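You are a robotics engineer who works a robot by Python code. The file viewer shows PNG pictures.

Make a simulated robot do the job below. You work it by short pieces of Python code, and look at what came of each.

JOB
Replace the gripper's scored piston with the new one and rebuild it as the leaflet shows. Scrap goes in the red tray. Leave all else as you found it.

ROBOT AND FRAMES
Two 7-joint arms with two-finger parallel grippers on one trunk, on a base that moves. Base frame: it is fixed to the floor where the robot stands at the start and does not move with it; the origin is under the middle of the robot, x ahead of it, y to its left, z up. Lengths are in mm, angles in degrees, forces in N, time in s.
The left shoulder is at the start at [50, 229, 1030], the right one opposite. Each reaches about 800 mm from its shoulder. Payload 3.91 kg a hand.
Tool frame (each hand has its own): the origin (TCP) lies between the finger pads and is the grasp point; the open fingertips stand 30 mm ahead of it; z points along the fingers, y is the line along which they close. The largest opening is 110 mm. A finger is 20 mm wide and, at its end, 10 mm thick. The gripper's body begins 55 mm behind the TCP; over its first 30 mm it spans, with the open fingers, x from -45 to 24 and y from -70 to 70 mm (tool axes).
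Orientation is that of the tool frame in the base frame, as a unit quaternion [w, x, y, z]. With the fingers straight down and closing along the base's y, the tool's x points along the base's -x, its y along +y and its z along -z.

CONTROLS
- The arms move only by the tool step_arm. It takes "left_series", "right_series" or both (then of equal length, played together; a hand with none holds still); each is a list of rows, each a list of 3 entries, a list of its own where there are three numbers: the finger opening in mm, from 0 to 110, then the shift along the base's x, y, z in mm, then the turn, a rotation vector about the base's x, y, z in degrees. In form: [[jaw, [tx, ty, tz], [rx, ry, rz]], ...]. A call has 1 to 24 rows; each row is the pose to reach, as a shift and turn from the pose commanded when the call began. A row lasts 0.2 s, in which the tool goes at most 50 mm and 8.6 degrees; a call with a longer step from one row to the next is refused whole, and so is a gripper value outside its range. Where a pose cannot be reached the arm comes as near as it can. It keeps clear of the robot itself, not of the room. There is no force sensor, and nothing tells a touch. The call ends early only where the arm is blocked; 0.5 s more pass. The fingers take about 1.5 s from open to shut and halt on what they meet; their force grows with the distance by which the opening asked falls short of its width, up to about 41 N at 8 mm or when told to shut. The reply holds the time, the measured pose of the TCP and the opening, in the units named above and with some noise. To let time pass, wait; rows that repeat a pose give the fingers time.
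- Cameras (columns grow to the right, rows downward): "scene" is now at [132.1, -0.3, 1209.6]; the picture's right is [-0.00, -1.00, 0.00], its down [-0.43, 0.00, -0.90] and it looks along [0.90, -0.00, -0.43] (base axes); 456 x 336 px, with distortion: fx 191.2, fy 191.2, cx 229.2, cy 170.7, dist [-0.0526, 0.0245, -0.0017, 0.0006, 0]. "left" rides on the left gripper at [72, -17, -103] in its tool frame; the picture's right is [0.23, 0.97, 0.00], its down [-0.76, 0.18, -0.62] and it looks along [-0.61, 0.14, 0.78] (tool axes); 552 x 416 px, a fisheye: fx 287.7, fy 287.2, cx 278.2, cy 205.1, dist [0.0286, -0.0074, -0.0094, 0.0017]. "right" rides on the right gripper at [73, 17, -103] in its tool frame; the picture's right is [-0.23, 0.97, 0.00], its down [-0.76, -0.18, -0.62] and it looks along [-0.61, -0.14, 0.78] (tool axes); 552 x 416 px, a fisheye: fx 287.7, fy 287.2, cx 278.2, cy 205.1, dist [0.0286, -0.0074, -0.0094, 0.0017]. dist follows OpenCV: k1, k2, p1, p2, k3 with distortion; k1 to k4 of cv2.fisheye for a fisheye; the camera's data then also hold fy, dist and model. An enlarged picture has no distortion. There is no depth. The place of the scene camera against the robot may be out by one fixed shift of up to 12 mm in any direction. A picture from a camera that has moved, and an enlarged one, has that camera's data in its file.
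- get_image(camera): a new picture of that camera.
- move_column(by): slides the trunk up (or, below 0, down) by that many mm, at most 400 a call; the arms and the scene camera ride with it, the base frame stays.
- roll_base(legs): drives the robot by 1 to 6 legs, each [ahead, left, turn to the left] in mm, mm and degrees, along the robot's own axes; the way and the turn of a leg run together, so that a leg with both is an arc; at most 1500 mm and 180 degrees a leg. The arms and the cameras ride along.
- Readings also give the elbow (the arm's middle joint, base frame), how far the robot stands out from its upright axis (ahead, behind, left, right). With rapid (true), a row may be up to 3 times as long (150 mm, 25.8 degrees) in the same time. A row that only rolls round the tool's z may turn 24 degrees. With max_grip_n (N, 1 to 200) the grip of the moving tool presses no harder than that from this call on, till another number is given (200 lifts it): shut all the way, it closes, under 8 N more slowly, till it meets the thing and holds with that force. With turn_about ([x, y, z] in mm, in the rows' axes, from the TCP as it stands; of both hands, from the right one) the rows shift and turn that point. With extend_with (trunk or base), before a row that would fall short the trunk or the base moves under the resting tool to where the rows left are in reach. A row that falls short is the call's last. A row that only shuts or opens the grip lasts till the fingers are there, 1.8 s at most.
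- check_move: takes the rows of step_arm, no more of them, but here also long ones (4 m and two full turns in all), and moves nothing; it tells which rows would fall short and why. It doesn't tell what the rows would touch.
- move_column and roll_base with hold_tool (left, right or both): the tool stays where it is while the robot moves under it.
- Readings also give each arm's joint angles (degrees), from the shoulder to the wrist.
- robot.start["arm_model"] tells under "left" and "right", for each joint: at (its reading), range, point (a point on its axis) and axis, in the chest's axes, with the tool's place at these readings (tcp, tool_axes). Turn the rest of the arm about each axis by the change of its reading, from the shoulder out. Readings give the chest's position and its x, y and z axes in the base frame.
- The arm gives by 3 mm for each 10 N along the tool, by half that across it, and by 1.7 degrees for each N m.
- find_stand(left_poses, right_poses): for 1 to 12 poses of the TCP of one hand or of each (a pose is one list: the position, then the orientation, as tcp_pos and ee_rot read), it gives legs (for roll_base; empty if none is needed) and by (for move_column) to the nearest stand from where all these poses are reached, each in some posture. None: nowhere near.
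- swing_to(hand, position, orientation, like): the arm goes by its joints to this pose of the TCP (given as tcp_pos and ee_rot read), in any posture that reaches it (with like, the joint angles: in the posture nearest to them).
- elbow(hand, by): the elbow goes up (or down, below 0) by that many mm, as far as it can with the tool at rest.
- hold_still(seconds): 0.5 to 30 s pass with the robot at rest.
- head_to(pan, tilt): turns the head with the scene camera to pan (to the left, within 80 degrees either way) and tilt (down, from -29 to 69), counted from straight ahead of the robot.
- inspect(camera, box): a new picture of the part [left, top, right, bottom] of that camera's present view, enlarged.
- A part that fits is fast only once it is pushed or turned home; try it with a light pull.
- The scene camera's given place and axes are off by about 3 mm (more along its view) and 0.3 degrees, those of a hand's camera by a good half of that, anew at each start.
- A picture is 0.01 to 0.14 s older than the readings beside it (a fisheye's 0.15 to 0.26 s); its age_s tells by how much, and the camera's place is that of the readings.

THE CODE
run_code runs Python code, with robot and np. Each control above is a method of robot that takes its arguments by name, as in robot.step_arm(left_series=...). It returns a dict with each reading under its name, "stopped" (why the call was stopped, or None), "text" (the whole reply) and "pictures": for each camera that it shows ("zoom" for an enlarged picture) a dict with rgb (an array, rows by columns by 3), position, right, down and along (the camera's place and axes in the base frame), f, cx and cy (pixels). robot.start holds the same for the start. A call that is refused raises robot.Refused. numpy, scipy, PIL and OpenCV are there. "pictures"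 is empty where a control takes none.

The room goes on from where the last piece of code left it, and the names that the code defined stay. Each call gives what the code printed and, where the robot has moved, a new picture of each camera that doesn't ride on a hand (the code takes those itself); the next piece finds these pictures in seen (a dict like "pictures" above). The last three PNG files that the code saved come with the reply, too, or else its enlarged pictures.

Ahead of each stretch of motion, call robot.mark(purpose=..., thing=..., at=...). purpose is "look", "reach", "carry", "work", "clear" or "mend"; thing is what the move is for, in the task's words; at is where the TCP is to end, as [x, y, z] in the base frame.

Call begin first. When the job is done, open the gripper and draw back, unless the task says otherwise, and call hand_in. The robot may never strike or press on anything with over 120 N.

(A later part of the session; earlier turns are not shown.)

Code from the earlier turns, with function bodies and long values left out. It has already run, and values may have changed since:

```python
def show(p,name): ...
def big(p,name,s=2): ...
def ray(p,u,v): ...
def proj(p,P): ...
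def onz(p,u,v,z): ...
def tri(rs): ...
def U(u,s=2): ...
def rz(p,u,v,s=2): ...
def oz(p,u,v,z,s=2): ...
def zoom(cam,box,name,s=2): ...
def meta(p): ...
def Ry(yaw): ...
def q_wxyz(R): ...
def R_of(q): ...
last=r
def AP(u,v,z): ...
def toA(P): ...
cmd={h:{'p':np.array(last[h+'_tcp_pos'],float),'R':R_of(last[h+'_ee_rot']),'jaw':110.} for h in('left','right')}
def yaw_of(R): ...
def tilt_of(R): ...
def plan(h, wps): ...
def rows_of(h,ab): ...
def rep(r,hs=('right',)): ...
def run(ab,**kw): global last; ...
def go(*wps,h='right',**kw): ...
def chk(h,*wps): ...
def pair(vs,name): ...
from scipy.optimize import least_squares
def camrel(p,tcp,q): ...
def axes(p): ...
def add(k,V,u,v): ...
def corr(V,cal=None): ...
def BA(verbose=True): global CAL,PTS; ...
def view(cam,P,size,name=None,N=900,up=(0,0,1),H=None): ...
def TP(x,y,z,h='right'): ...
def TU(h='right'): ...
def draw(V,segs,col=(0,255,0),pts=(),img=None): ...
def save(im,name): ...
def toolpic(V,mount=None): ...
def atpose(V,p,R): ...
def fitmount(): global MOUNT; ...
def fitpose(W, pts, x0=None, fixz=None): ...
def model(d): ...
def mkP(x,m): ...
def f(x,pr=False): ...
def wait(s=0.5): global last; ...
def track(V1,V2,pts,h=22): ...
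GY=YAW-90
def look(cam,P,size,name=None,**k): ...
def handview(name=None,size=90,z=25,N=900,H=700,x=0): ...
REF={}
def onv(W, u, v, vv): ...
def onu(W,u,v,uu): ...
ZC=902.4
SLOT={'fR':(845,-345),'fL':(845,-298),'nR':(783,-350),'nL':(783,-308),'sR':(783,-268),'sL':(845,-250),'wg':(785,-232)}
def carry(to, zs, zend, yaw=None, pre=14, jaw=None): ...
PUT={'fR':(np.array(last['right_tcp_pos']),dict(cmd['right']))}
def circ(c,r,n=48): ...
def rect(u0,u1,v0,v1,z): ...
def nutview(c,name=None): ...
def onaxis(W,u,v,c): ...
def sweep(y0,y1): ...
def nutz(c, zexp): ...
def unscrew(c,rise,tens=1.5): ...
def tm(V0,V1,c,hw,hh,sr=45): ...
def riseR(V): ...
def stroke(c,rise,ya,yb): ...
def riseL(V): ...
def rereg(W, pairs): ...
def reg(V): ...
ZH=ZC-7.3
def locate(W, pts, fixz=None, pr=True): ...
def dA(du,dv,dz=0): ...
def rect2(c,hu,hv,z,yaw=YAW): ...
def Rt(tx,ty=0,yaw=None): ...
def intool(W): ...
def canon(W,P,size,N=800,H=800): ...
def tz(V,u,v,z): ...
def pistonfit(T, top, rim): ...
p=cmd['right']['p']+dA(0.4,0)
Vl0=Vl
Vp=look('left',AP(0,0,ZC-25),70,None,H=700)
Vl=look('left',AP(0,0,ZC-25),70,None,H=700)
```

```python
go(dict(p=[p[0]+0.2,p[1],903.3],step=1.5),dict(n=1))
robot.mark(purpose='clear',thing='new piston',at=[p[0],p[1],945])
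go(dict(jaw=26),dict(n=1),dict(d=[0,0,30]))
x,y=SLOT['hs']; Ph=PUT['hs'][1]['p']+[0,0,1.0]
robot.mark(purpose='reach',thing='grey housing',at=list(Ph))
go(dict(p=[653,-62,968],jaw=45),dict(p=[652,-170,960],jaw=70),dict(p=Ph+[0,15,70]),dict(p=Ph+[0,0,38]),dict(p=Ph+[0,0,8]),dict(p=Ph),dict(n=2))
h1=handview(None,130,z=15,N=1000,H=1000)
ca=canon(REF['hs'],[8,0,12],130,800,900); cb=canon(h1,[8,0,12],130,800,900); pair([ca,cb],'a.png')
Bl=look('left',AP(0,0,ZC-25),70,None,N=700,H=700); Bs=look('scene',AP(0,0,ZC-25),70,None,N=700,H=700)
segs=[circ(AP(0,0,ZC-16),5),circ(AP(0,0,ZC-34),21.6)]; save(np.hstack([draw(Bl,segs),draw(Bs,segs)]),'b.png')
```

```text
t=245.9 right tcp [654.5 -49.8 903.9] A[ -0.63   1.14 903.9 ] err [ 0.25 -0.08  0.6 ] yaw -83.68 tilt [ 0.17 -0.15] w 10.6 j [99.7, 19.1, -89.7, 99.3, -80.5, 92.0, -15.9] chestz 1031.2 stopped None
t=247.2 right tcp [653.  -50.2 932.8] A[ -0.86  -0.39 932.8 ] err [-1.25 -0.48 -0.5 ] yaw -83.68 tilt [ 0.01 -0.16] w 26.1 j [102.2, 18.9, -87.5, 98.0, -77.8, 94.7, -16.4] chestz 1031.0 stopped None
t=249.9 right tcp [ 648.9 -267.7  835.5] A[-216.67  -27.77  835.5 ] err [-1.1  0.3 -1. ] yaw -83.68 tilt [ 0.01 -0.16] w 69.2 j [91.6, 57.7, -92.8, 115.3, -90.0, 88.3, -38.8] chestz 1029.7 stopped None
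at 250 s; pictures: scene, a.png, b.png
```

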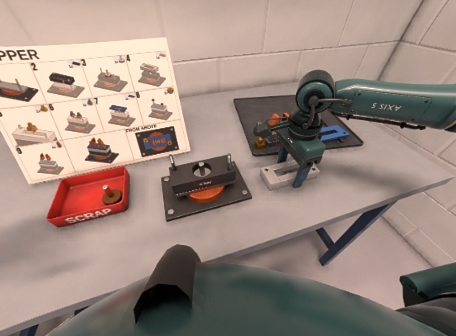

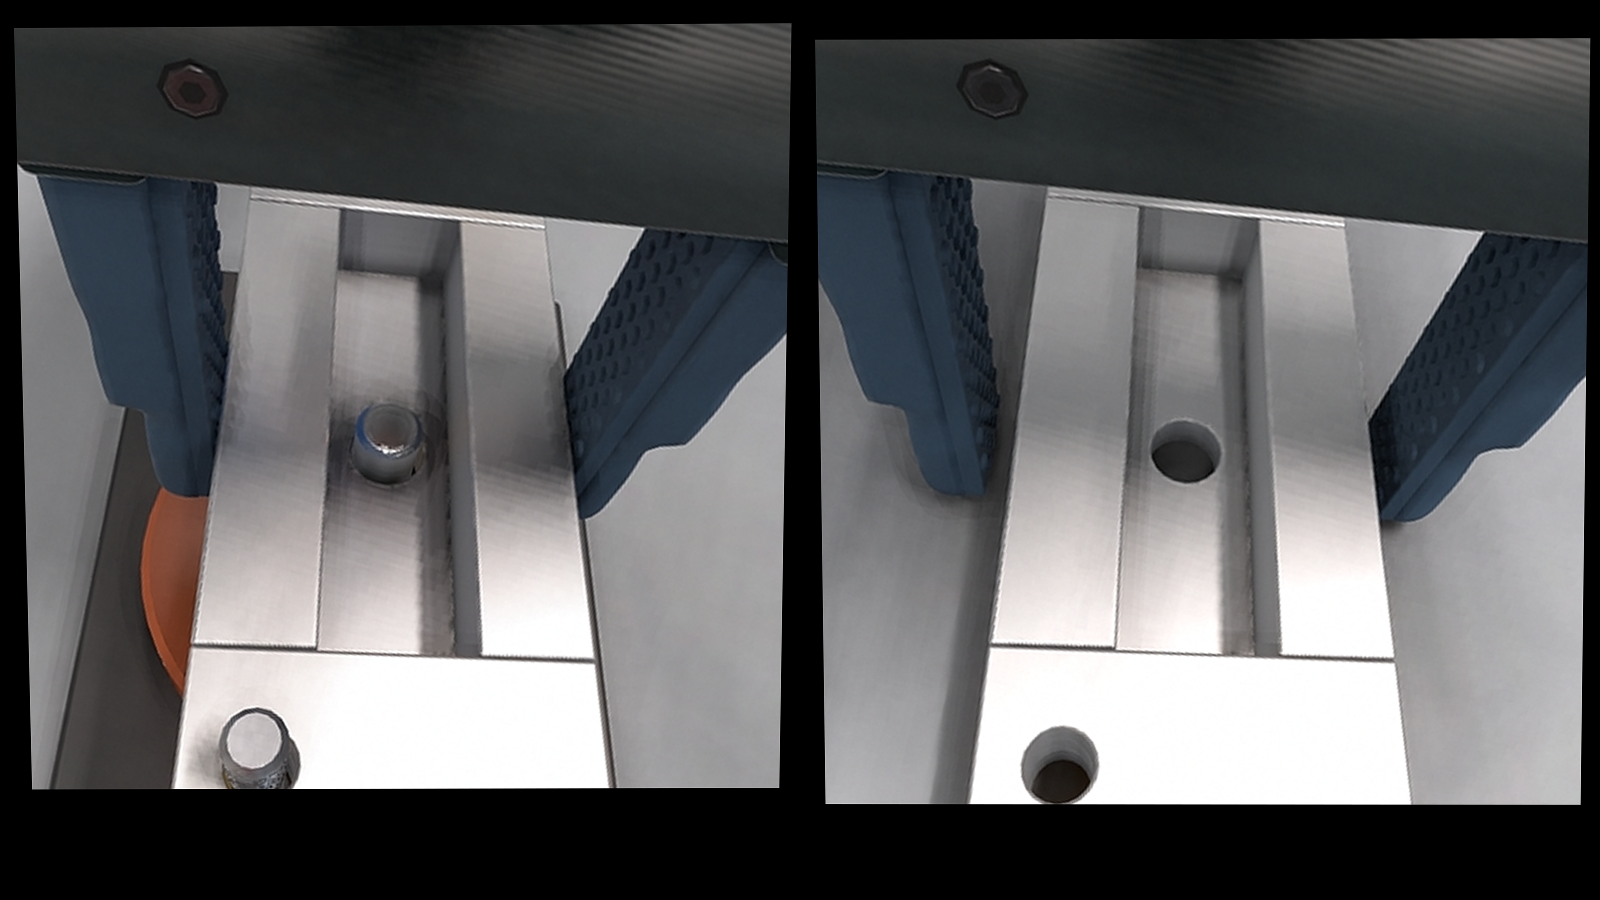

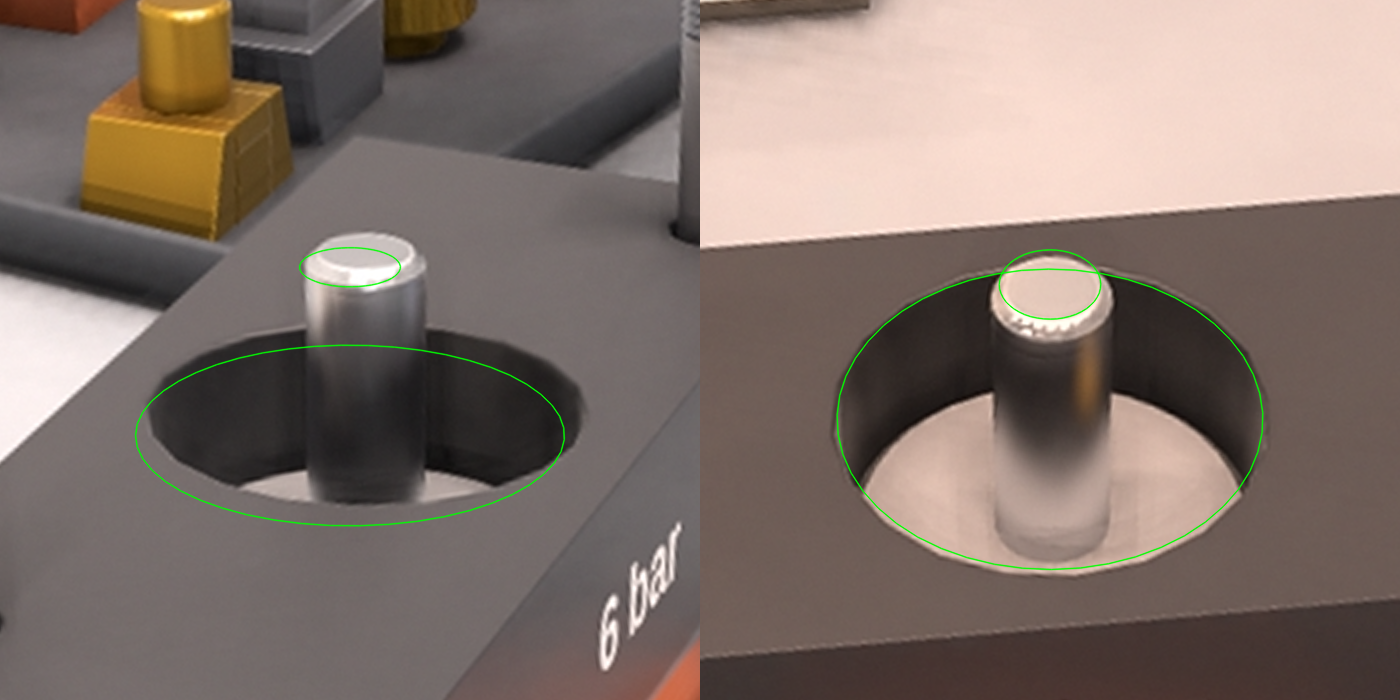

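```python
go(dict(jaw=0),dict(n=1))
Ph2=AP(0.3,0.6,ZC+49.5)
robot.mark(purpose='carry',thing='housing onto the studs',at=list(AP(0.3,0.6,ZC+3)))
go(dict(d=[0,0,12],step=6),dict(p=Ph+[0,0,75]),dict(p=[651,-235,965]),dict(p=[653,-90,978]),dict(p=Ph2+[0,-5,18]),dict(p=Ph2+[0,0,5]),dict(p=Ph2),dict(n=2))
h1=handview('a.png',150,z=35,N=1000,H=1000)
Vl=look('left',AP(0,0,ZC),110,'b.png',N=1200,H=900); Vs=look('scene',AP(0,0,ZC-10),170,'c.png',N=1400,H=900)
```

```text
t=250.8 right tcp [ 649.5 -267.6  836.7] A[-216.64  -27.16  836.7 ] err [-0.5  0.4  0.2] yaw -83.68 tilt [ 0.01 -0.16] w 57.8 j [91.7, 57.7, -92.7, 115.3, -89.9, 88.4, -38.8] chestz 1029.7 stopped None
t=253.9 right tcp [654.6 -49.6 951.9] A[ -0.44   1.26 951.9 ] err [ 0.74 -0.66  0.  ] yaw -83.68 tilt [ 0.01 -0.16] w 57.8 j [104.4, 18.4, -86.9, 96.7, -75.6, 96.0, -16.9] chestz 1030.6 stopped None
at 254 s; pictures: scene, a.png, b.png, c.png
```

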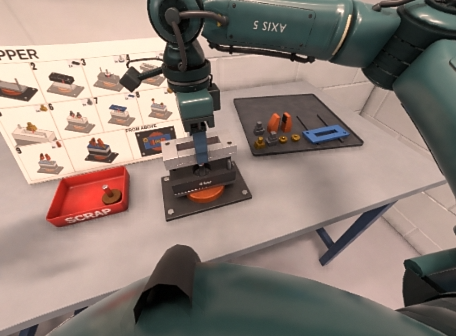

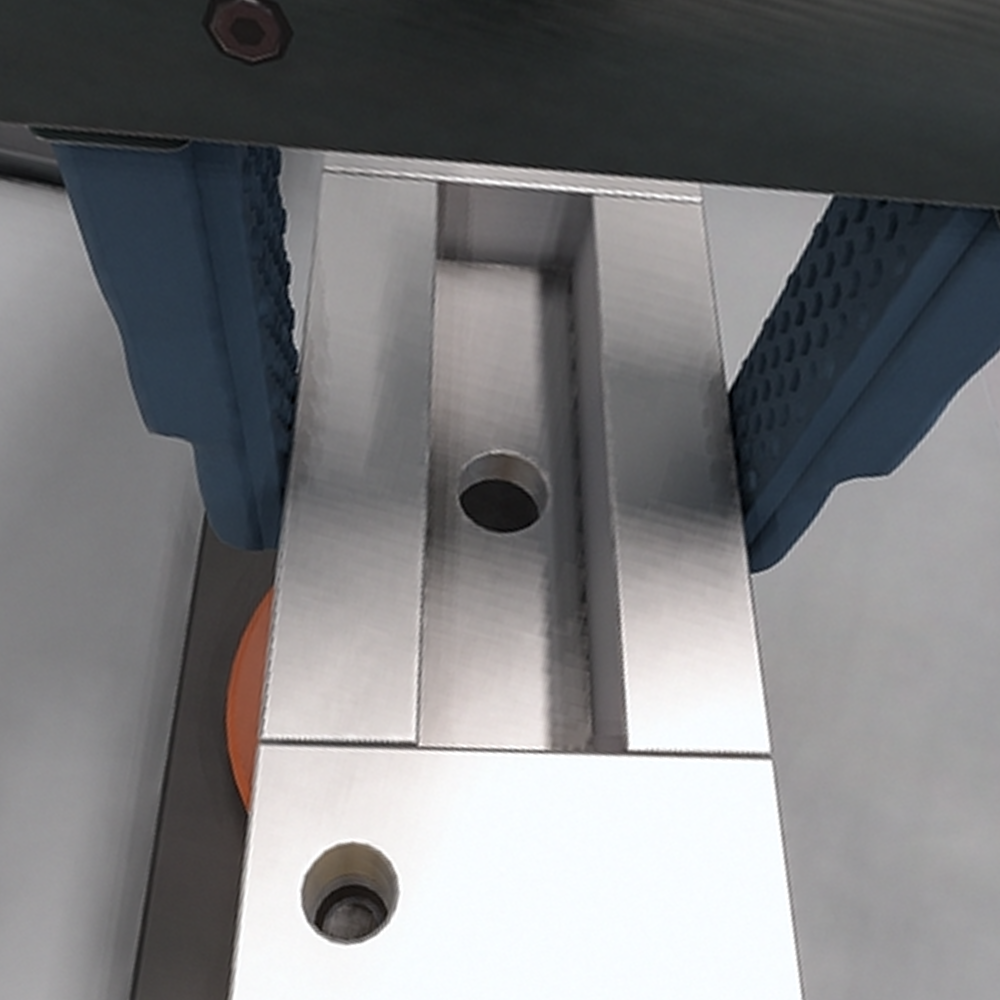

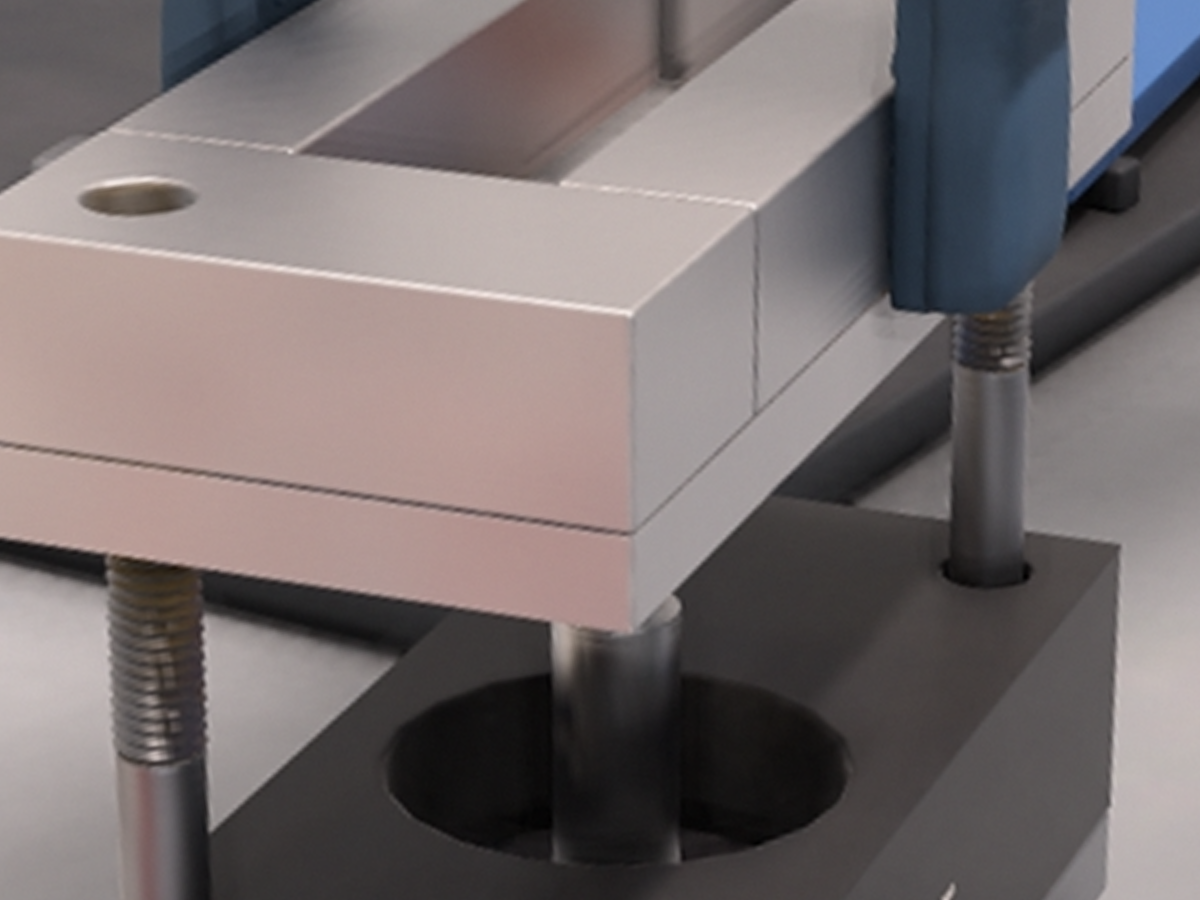

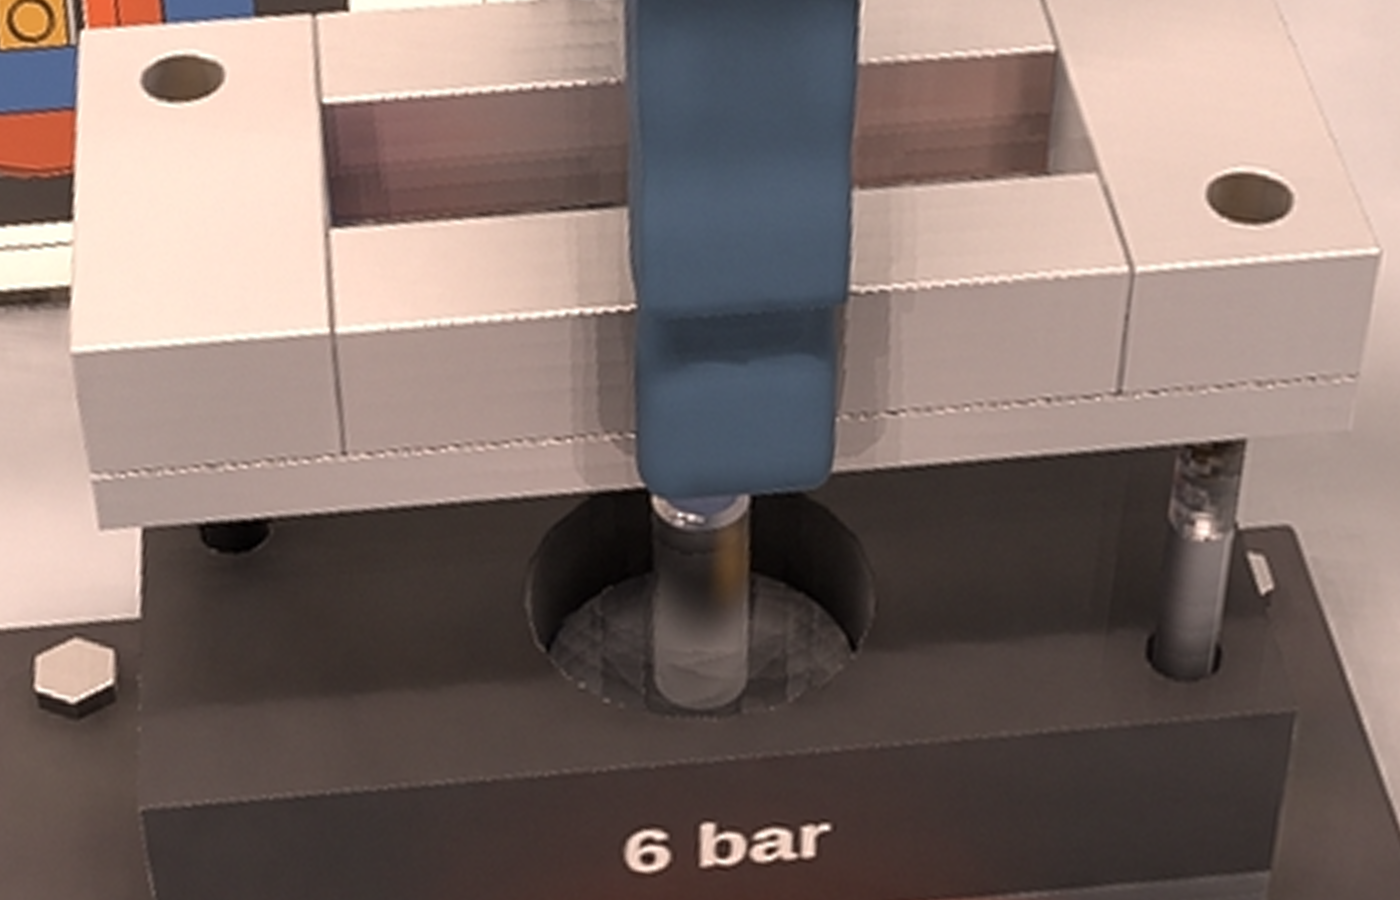

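```python
ZB=ZC-34
def partpose(views,z0=0):
    # views: [(W,[((u,v,h),(px,py)),...]),...] -> du,dv,dz,dyaw of a part against its seat
    def f(x):
        a=np.radians(x[3]);r=[]
        for W,pts in views:
            for m,uv in pts:
                X=AP(x[0]+m[0]*np.cos(a)+m[1]*np.sin(a),x[1]+m[1]*np.cos(a)-m[0]*np.sin(a),ZC+x[2]+m[2])
                r+=list((proj(W,X)[0]-uv)*np.linalg.norm(X-W['position'])/W['f'])
        return np.array(r)
    s=least_squares(f,[0,0,z0,0]); print('du,dv,dz,dyaw',s.x,'res',np.round(s.fun,1)); return s.x
Wl=rereg(Vl,[(AP(-70,-28.8,ZB),(1120,546)),(AP(-58.15,-18.04,ZB),(986,571)),(AP(0,0,ZB),(617,768))])
Ws=rereg(Vs,[(AP(-70,-28.8,ZB),(1296,711)),(AP(70,-28.8,ZB),(142,808)),(AP(-58.15,-18.04,ZB),(1185,655)),(AP(58.15,18.04,ZB),(235,530))])
vw=[(Wl,[((70,-28.8,-7.3),(633,315)),((70,-28.8,-34),(633,630)),((41.8,-28.8,-7.3),(755,207)),((58.15,18.04,-7.3),(137,196)),((-70,-28.8,-34),(1132,126)),((41.8,28.8,-7.3),(107,130))]),
    (Ws,[((70,-28.8,-7.3),(70,350)),((70,-28.8,-34),(100,529)),((-70,-28.8,-7.3),(1381,251)),((-70,-28.8,-34),(1350,430)),((58.15,18.04,-7.3),(182,78)),((-58.15,-18.04,-7.3),(1249,196))])]
d=partpose(vw,45)
partpose([(Wl,[((-70,-28.8,-34),(1120,546)),((-58.15,-18.04,-34),(986,571)),((0,0,-34),(617,768))]),(Ws,[((-70,-28.8,-34),(1296,711)),((70,-28.8,-34),(142,808)),((-58.15,-18.04,-34),(1185,655)),((58.15,18.04,-34),(235,530))])])
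```

```text
du,dv,dz,dyaw [-0.57  0.86 44.79 -0.02] res [ 0.  -0.1 -0.1  0.9  0.4 -0.3  0.3  0.  -0.4  0.8  0.4 -0.4 -0.1 -0.5
 -0.   0.1 -0.  -0.3 -0.1  0.3  0.1 -0.6  0.1 -0.1]
du,dv,dz,dyaw [-0.02  0.04 -0.03 -0.04] res [-0.2  0.1 -0.   0.2  0.2 -0.2  0.3 -0.  -0.2  0.1 -0.1  0.1  0.1 -0.2]
at 254 s; pictures: none, as the robot has not moved
```

```python
Hh=look('right',AP(58.15,18.04,ZC+20),22,None,N=700,H=700,up=tuple(AP(-1,0,0)-AP(0,0,0)))
im=np.clip((Hh['rgb']/255.)**0.6*255,0,255).astype('uint8'); save(im,'a.png')
Vl2=look('left',AP(58,18,ZC+5),70,'b.png',N=700,H=1000)
```

```text
at 254 s; pictures: a.png, b.png
```

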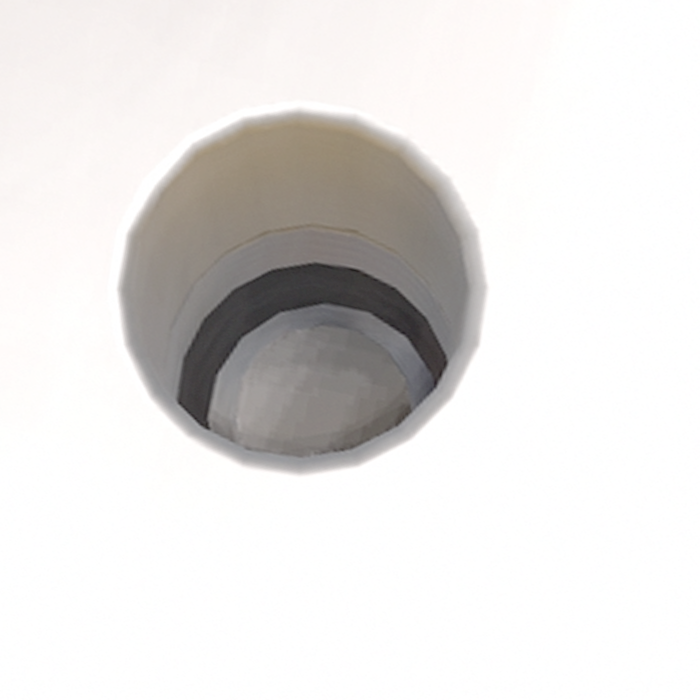

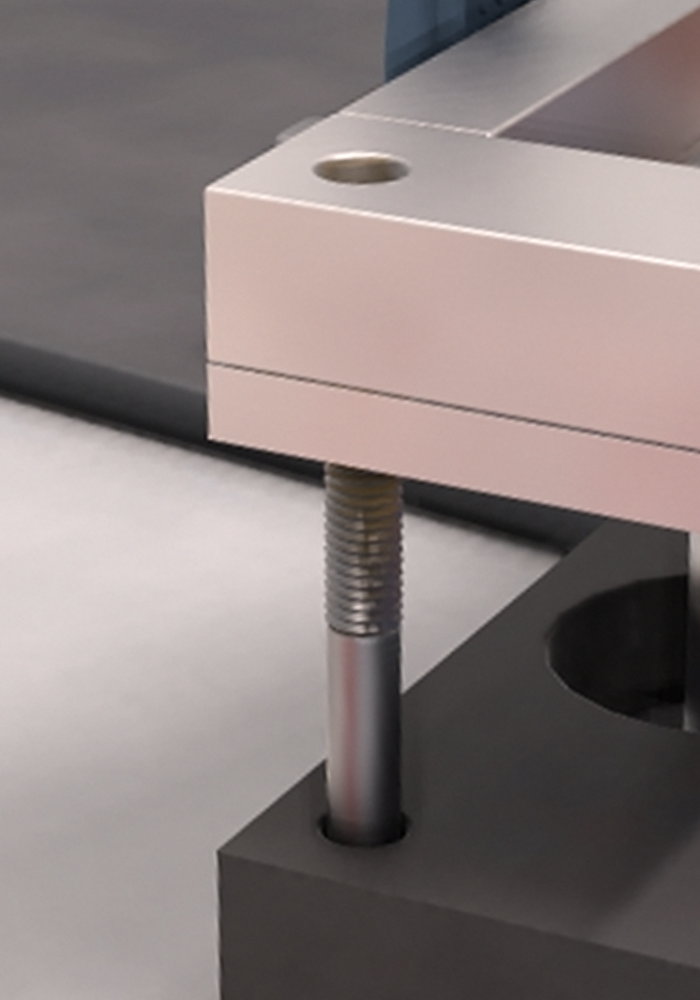

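```python
robot.mark(purpose='work',thing='slide the housing down the studs and over the rod',at=list(AP(0.6,0.1,ZC+3)))
go(dict(d=dA(0.3,-0.5,-0.5)),dict(d=[0,0,-8],step=2),dict(n=1))
Vl=look('left',AP(0,0,ZC-5),130,'b.png',N=1100,H=900)
```

```text
t=256.0 right tcp [652.2 -47.7 943.9] A[  1.71  -0.92 943.9 ] err [-1.14  0.99  0.5 ] yaw -83.68 tilt [ 0.01 -0.16] w 57.8 j [103.7, 18.5, -87.3, 97.4, -76.3, 95.2, -16.4] chestz 1030.6 stopped None
at 256 s; pictures: scene, b.png
```

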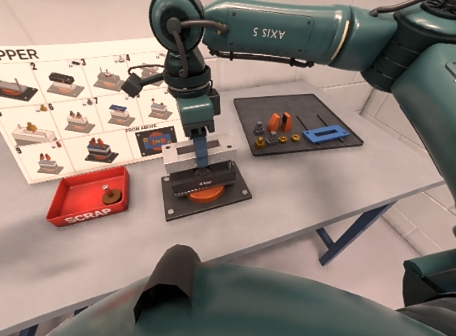

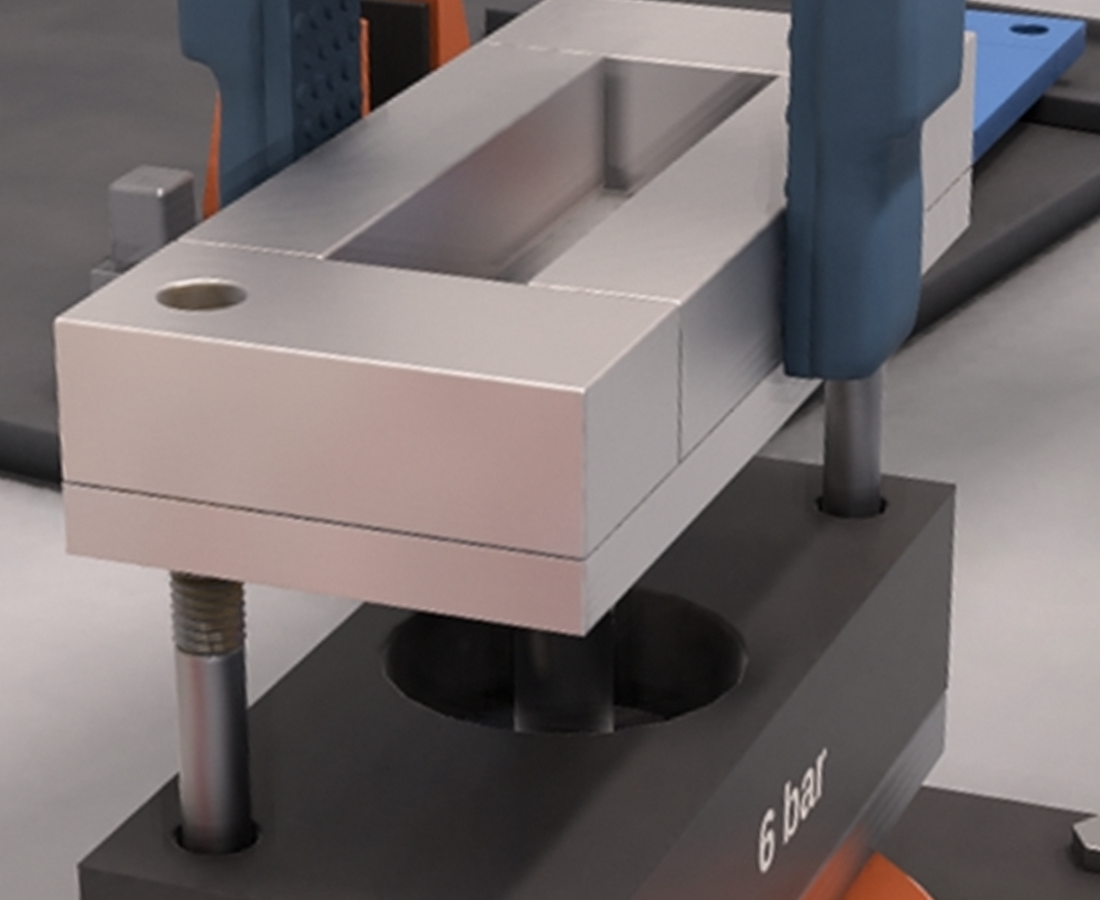

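```python
p=cmd['right']['p'].copy()
go(dict(p=[p[0],p[1],ZC+23.5],step=6),dict(p=[p[0],p[1],ZC+15],step=2.2))
assert last['right_tcp_pos'][2]-cmd['right']['p'][2]<3.0
go(dict(p=[p[0],p[1],ZC+6],step=4.5),dict(p=[p[0],p[1],ZC-0.5],step=2.2),dict(n=1))
Vl=look('left',AP(0,0,ZC-15),130,'b.png',N=1100,H=900); h1=handview(None,130,z=15,N=1000,H=1000)
cb=canon(h1,[8,0,12],130,800,900); pair([ca,cb],'a.png')
```

```text
t=257.7 right tcp [652.4 -49.4 917.8] A[ -0.    -0.91 917.8 ] err [-0.94 -0.71  0.4 ] yaw -83.68 tilt [ 0.01 -0.16] w 57.8 j [101.3, 18.8, -89.0, 98.8, -78.9, 93.0, -16.0] chestz 1030.6 stopped None
t=258.9 right tcp [652.6 -47.6 907.2] A[  1.77  -0.51 907.2 ] err [-0.74  1.09  5.3 ] yaw -83.68 tilt [ 0.01 -0.16] w 57.8 j [100.2, 18.9, -89.8, 99.2, -80.1, 92.0, -15.8] chestz 1030.7 stopped None
at 259 s; pictures: scene, b.png, a.png
```

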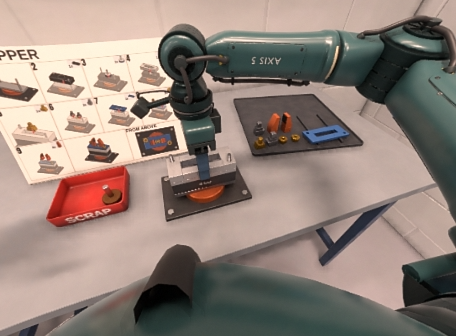

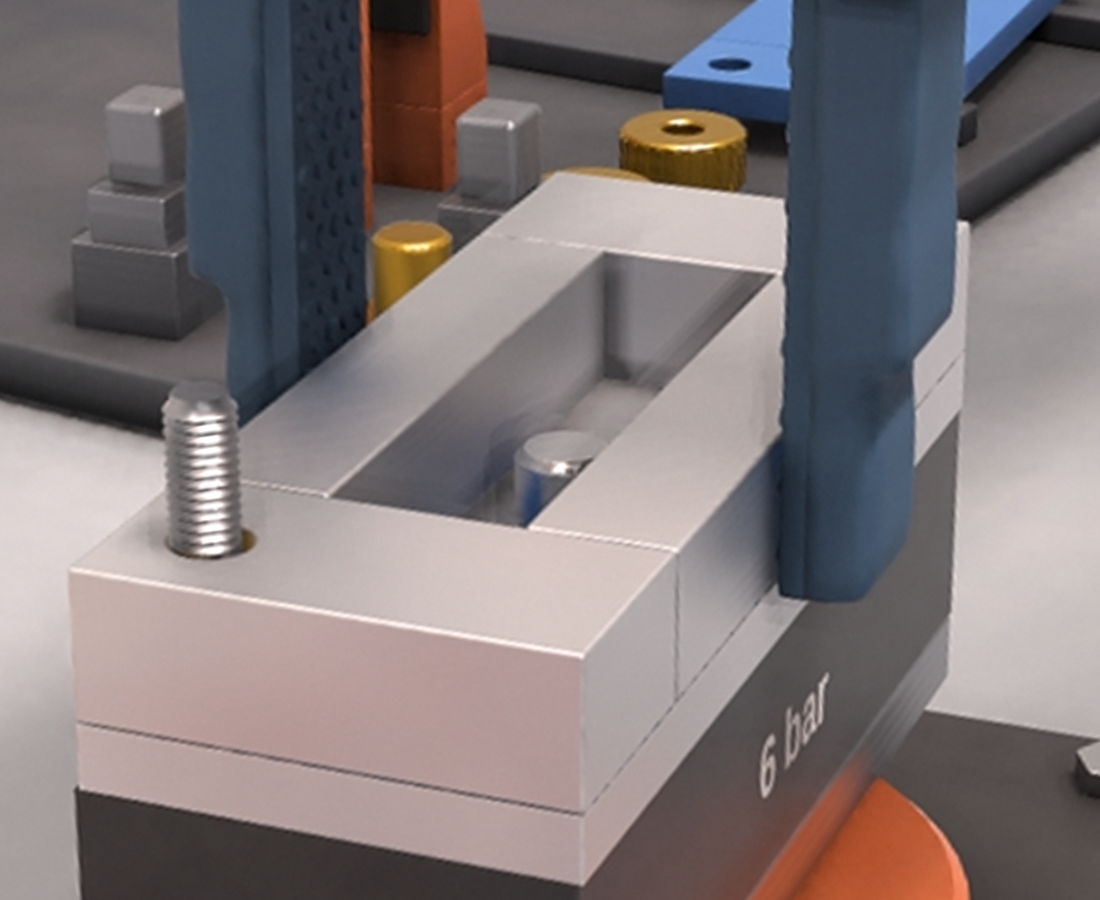

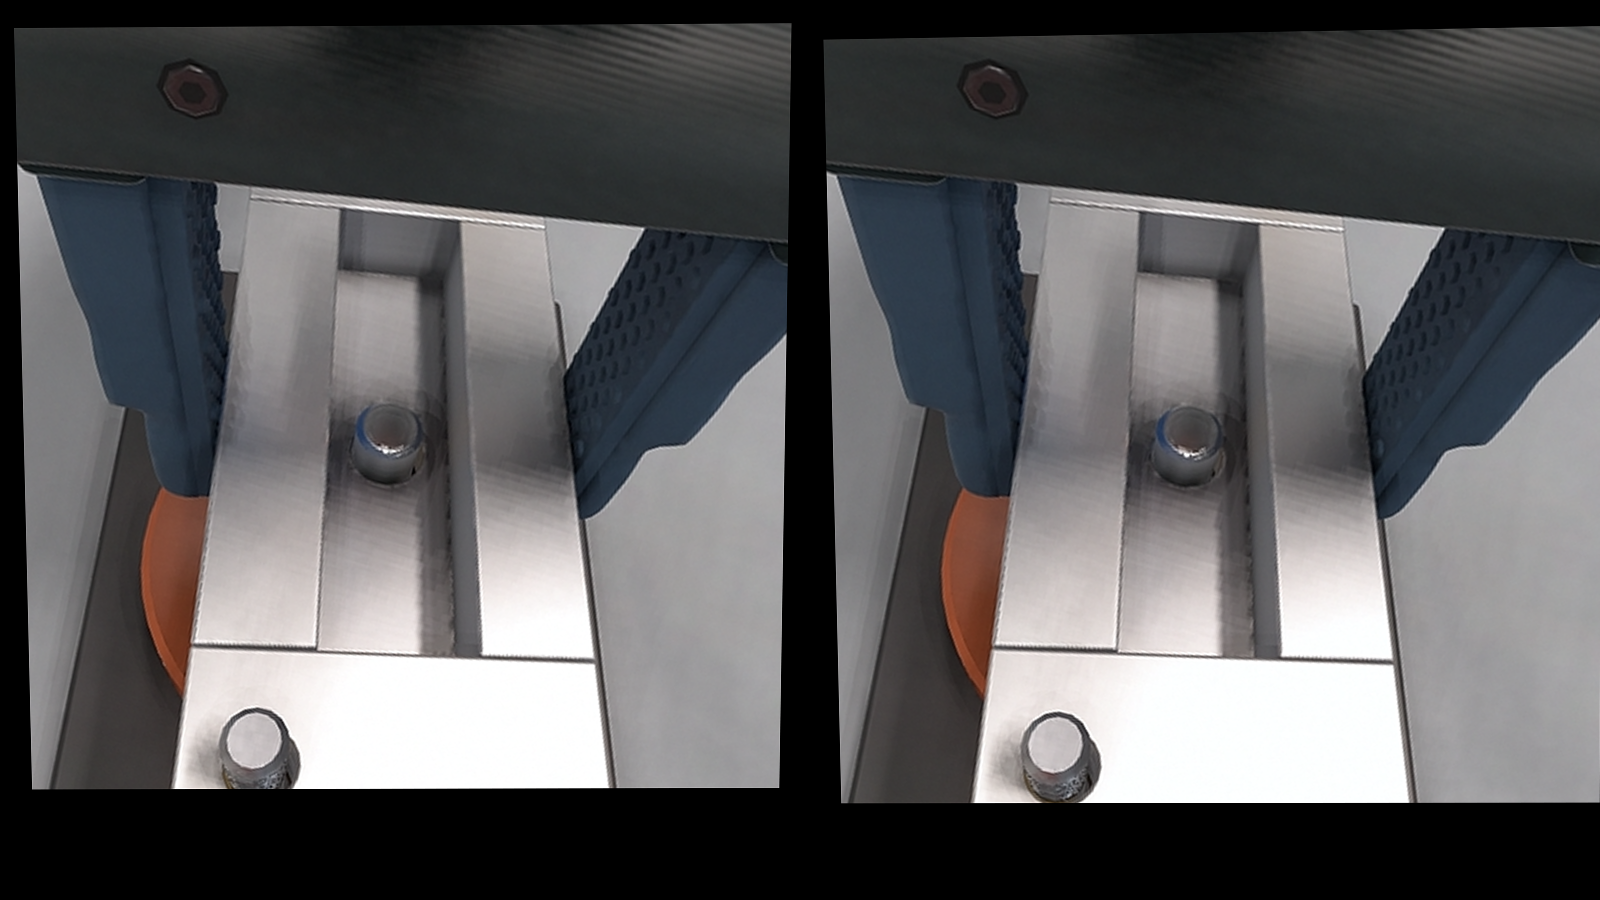

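```python
robot.mark(purpose='clear',thing='housing',at=[p[0],p[1],950])
go(dict(d=[0.3,0,4.0],n=1),dict(jaw=69),dict(n=1),dict(d=[0,0,40]))
Pw=PUT['wg'][1]['p']+[0,0,1.3]
robot.mark(purpose='reach',thing='brass wedge',at=list(Pw))
go(dict(p=[668,-68,968],jaw=45),dict(p=[750,-185,945],jaw=26,yaw=GY),dict(p=Pw+[-4,6,55]),dict(p=Pw+[0,0,28]),dict(p=Pw+[0,0,6]),dict(p=Pw),dict(n=2))
h1=handview(None,100,z=35,N=900,H=900)
ca=canon(REF['wg'],[0,0,32],70); cb=canon(h1,[0,0,32],70); pair([ca,cb],'a.png')
Cs=look('scene',AP(0,0,ZH-10),170,'b.png',N=1200,H=700)
```

```text
t=261.0 right tcp [654.  -49.  946.1] A[  0.22   0.73 946.1 ] err [ 0.36 -0.31  0.2 ] yaw -83.68 tilt [ 0.01 -0.16] w 69.3 j [103.5, 18.5, -86.8, 97.1, -76.4, 95.7, -16.6] chestz 1030.6 stopped None
t=263.5 right tcp [ 780.6 -232.2  853.3] A[-195.49  106.97  853.3 ] err [ 0.6 -0.2  0. ] yaw -83.68 tilt [ 0.17 -0.15] w 25.7 j [92.9, 36.3, -92.3, 80.6, -87.9, 89.7, -52.0] chestz 1031.0 stopped None
at 264 s; pictures: scene, a.png, b.png
```

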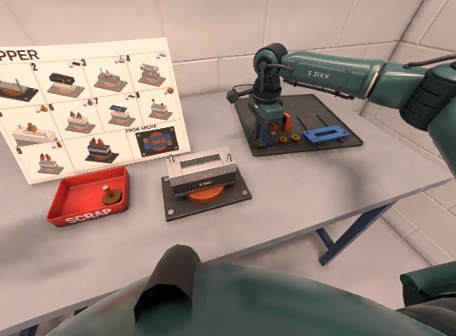

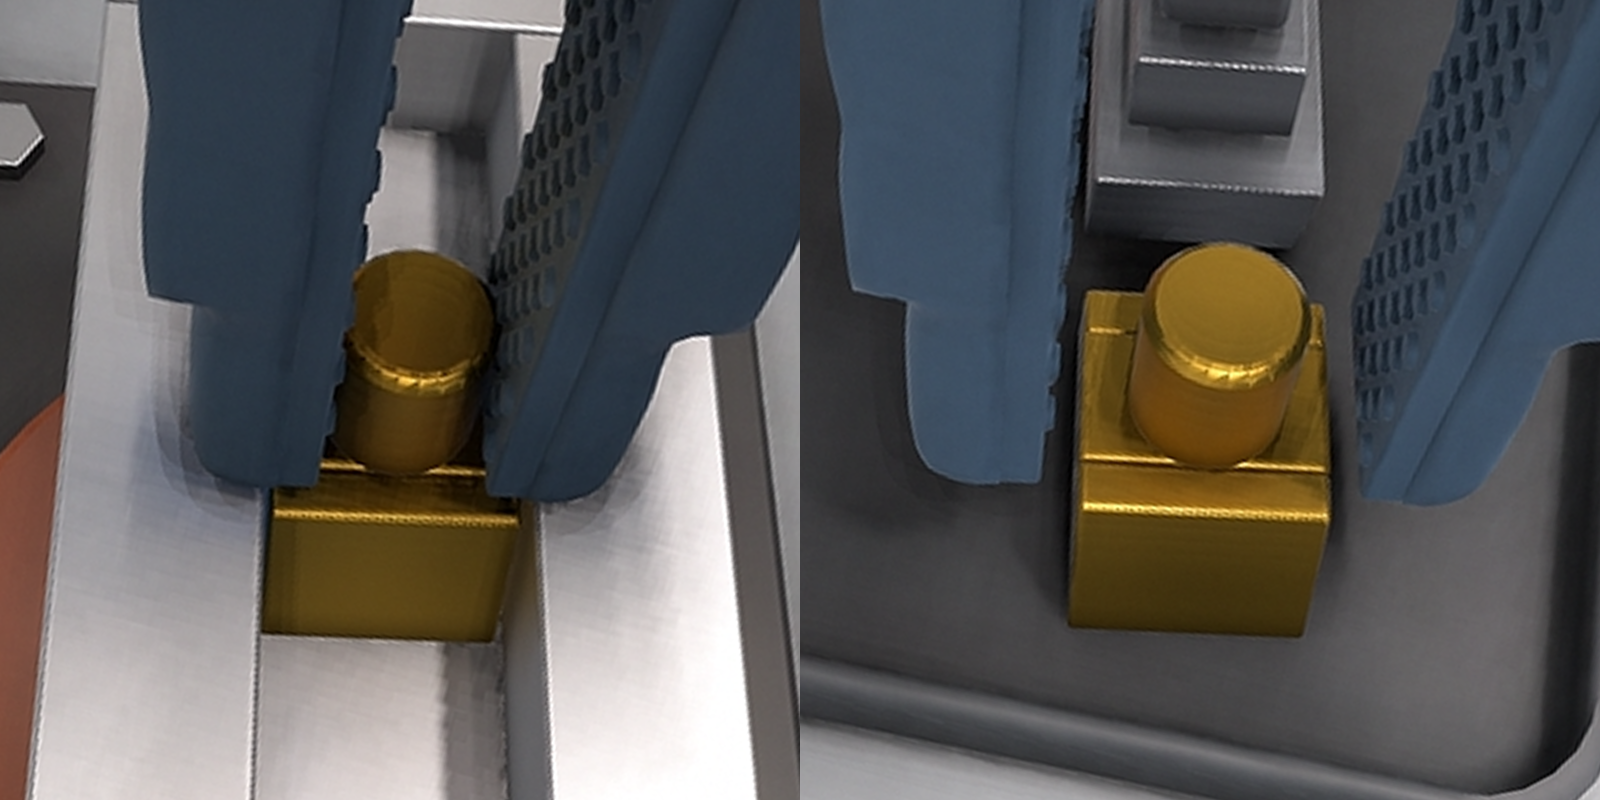

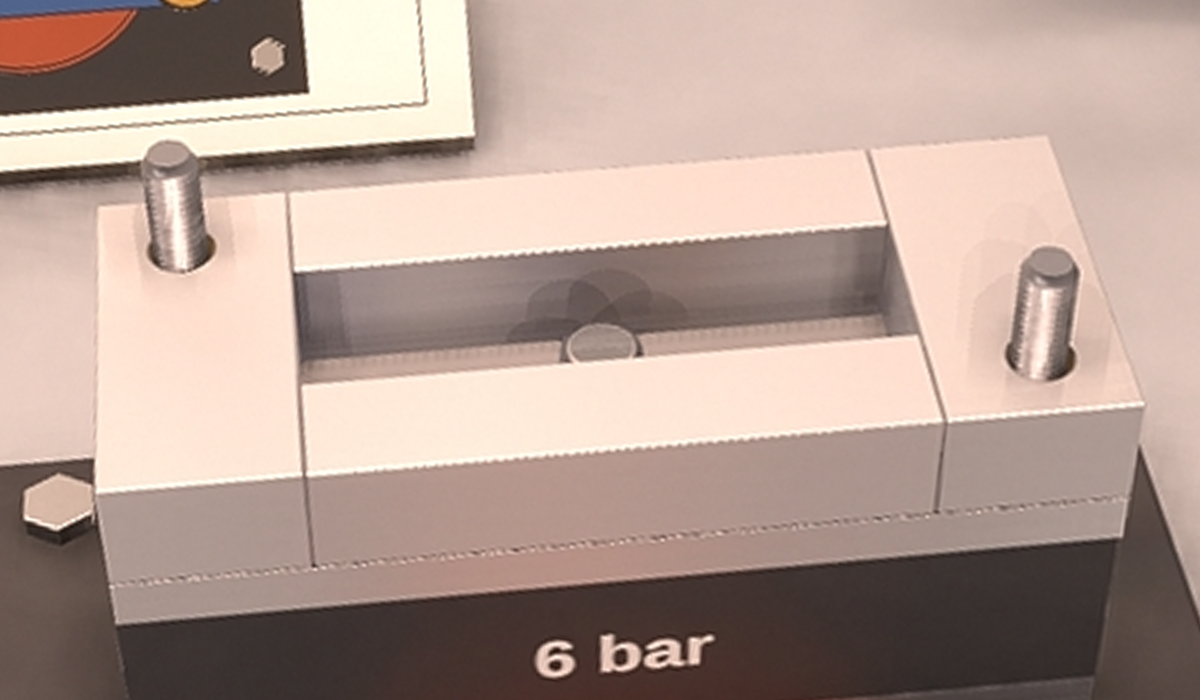

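```python
go(dict(d=dA(0,-0.7),jaw=19),dict(jaw=0),dict(n=1))
Pw2=AP(0.3,0.0,ZC+44.5)
robot.mark(purpose='carry',thing='wedge onto the piston rod',at=list(AP(0.3,0,ZC+25)))
go(dict(d=[0,0,10],step=5),dict(p=Pw+[-3,4,55]),dict(p=[745,-180,960]),dict(p=[672,-72,985]),dict(p=Pw2+[2,-3,20]),dict(p=Pw2+[0,0,5]),dict(p=Pw2),dict(n=2))
h1=handview(None,100,z=40,N=900,H=900); cb=canon(h1,[0,0,40],80,900,900); show(cb,'a.png')
Vl=look('left',AP(0,0,ZH),60,'b.png',N=1000,H=800); Vs=look('scene',AP(0,0,ZH),100,'c.png',N=1200,H=700)
```

```text
t=264.9 right tcp [ 778.6 -230.7  852.1] A[-193.78  105.15  852.1 ] err [-0.7   1.37 -1.2 ] yaw -83.68 tilt [ 0.17 -0.15] w 13.2 j [92.9, 36.4, -92.3, 80.8, -87.9, 89.7, -51.9] chestz 1031.0 stopped None
t=268.0 right tcp [653.  -47.6 945.8] A[  1.72  -0.12 945.8 ] err [-0.27  1.4  -1.1 ] yaw -83.76 tilt [-0.15 -0.17] w 13.2 j [104.2, 18.4, -87.6, 97.0, -75.6, 95.2, -16.8] chestz 1029.4 stopped None
at 268 s; pictures: scene, a.png, b.png, c.png
```

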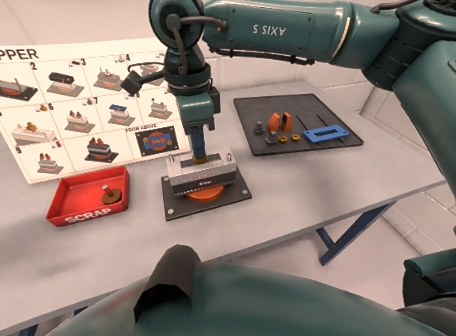

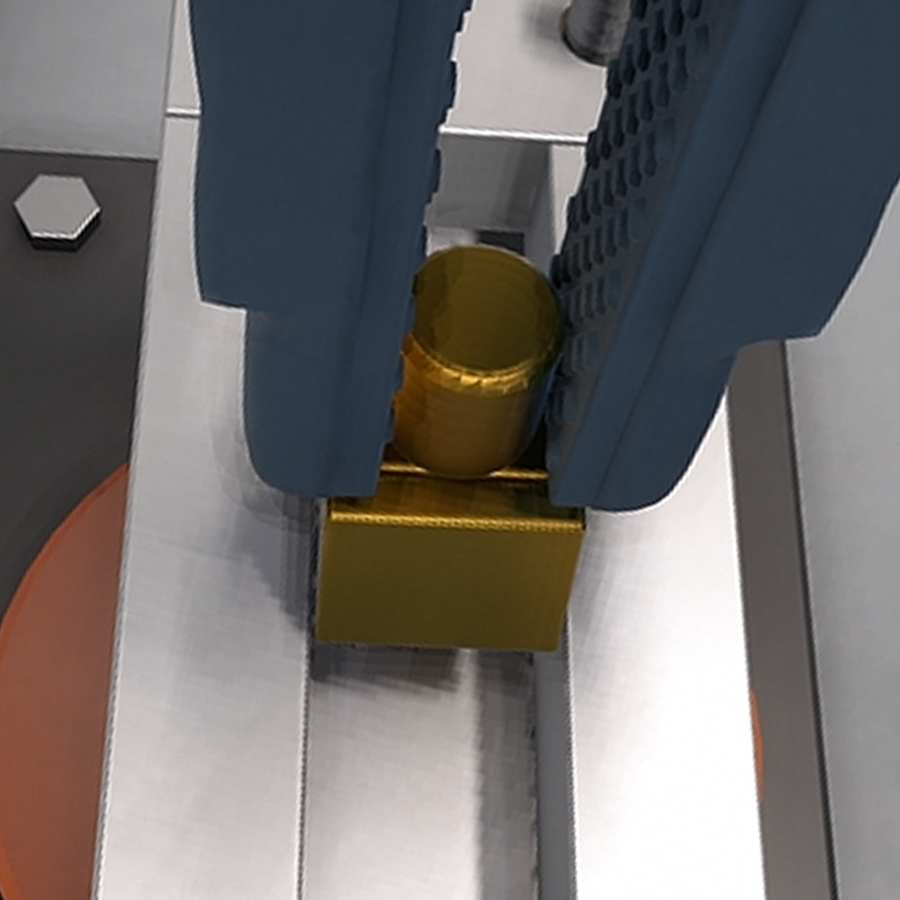

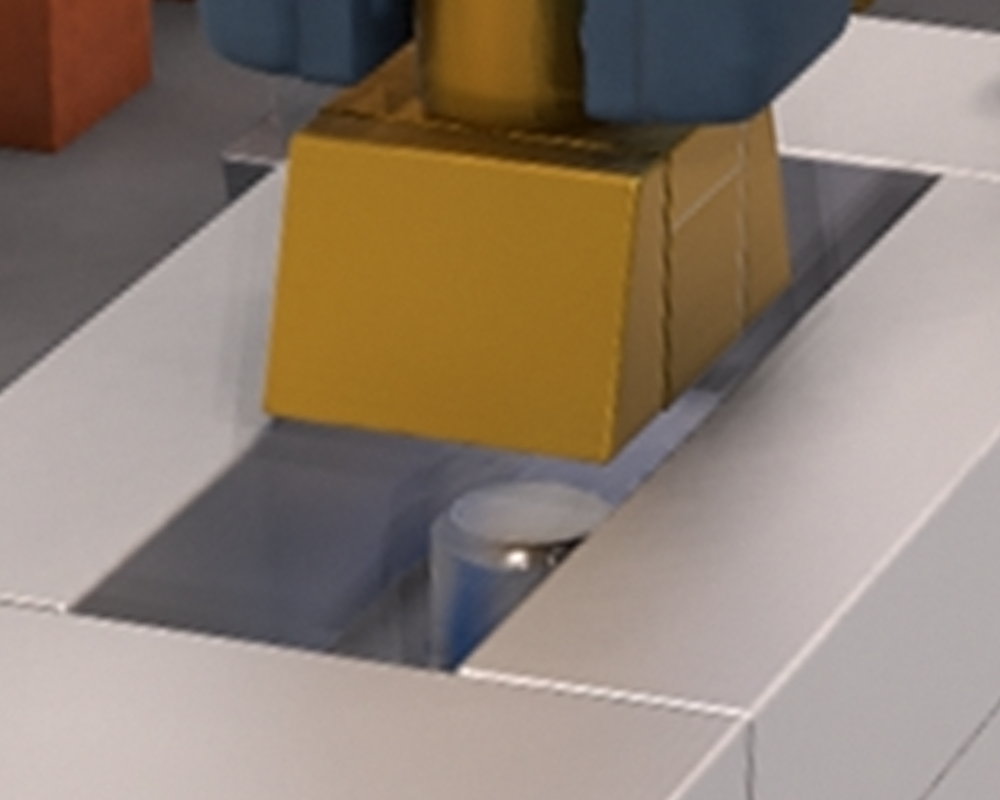

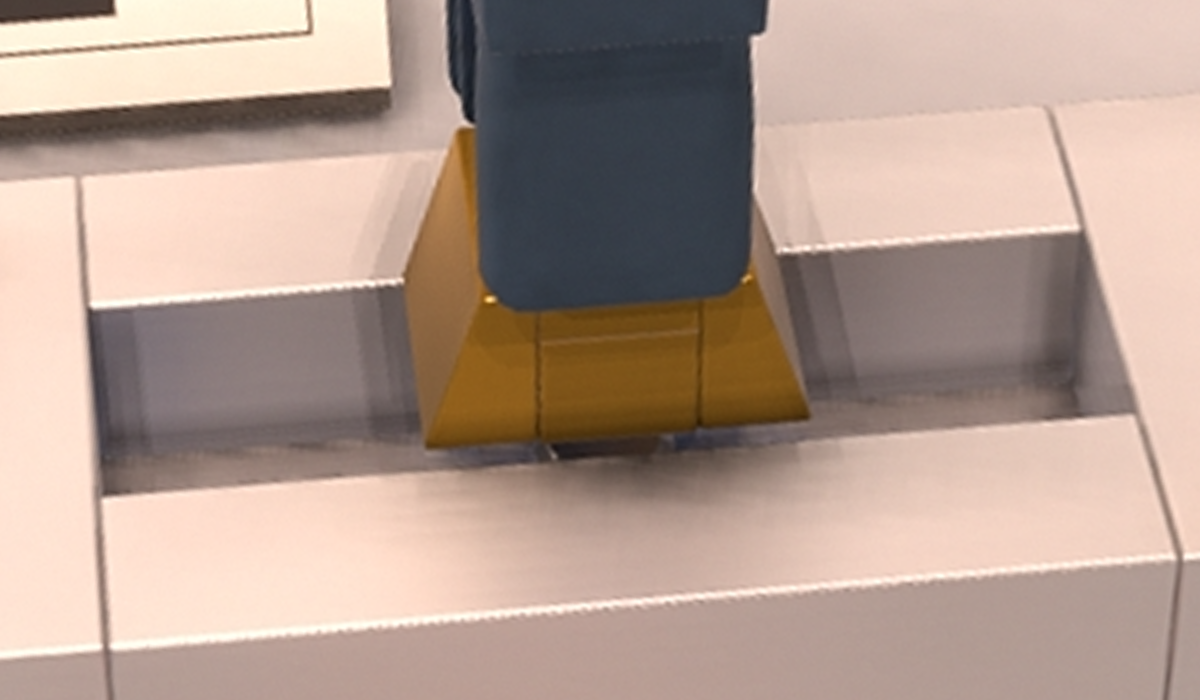

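```python
SW=11.7
Wl=rereg(Vl,[(AP(-41.8,-SW,ZH),(945,176)),(AP(41.8,SW,ZH),(68,609)),(AP(41.8,-SW,ZH),(455,672)),(AP(41.8,-28.8,ZH),(749,716))])
Ws=rereg(Vs,[(AP(-41.8,-28.8,ZH),(1178,557)),(AP(41.8,-28.8,ZH),(107,649)),(AP(41.8,SW,ZH),(89,307)),(AP(-41.8,SW,ZH),(1082,230)),(AP(41.8,-SW,ZH),(101,497)),(AP(-41.8,-SW,ZH),(1137,414))])
d=partpose([(Wl,[((15.8,-11,-24.3),(606,463)),((-15.8,-11,-24.3),(791,276)),((15.8,11,-24.3),(264,413))]),(Ws,[((15.8,-11,-24.3),(425,449)),((-15.8,-11,-24.3),(810,417))])],20)
print('rod',toA(onz(Wl,530,512,ZC-15.5)))
zt=49.4+2.3
print([onz(cb,*uv,zt) for uv in((307,640),(567,650),(300,895),(578,895))],[onz(cb,*uv,49.4) for uv in((316,639),(556,652))])
```

```text
du,dv,dz,dyaw [ 0.3   0.   19.2   0.11] res [ 0.4  0.1  0.1  0.3 -0.2 -0.  -0.  -0.3  0.  -0.2]
rod [  1.23  -0.21 886.9 ]
[array([14.08, 11.63, 51.7 ]), array([ 14.02, -12.19,  51.7 ]), array([37.09, 11.41, 51.7 ]), array([ 36.45, -12.48,  51.7 ])] [array([14.83, 10.91, 49.4 ]), array([ 15.14, -10.75,  49.4 ])]
at 268 s; pictures: none, as the robot has not moved
```

```python
robot.mark(purpose='work',thing='press the wedge onto the piston rod',at=list(cmd['right']['p']+[0,0,-19.2]))
zs=cmd['right']['p'][2]-19.2
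go(dict(d=dA(-0.1,-0.3,-0.5)),dict(d=[0,0,-6],step=2),dict(d=[0,0,-8],step=2),dict(n=1))
Vl=look('left',AP(0,0,ZH),60,'b.png',N=1000,H=800)
print(zs,cmd['right']['p'])
```

```text
t=269.9 right tcp [651.8 -49.9 933.2] A[ -0.44  -1.56 933.2 ] err [-1.18 -0.77  0.8 ] yaw -83.76 tilt [-0.15 -0.17] w 13.2 j [103.0, 18.7, -88.4, 97.9, -76.9, 94.1, -16.5] chestz 1029.4 stopped None
927.6999999999999 [652.98 -49.13 932.4 ]
at 270 s; pictures: scene, b.png
```

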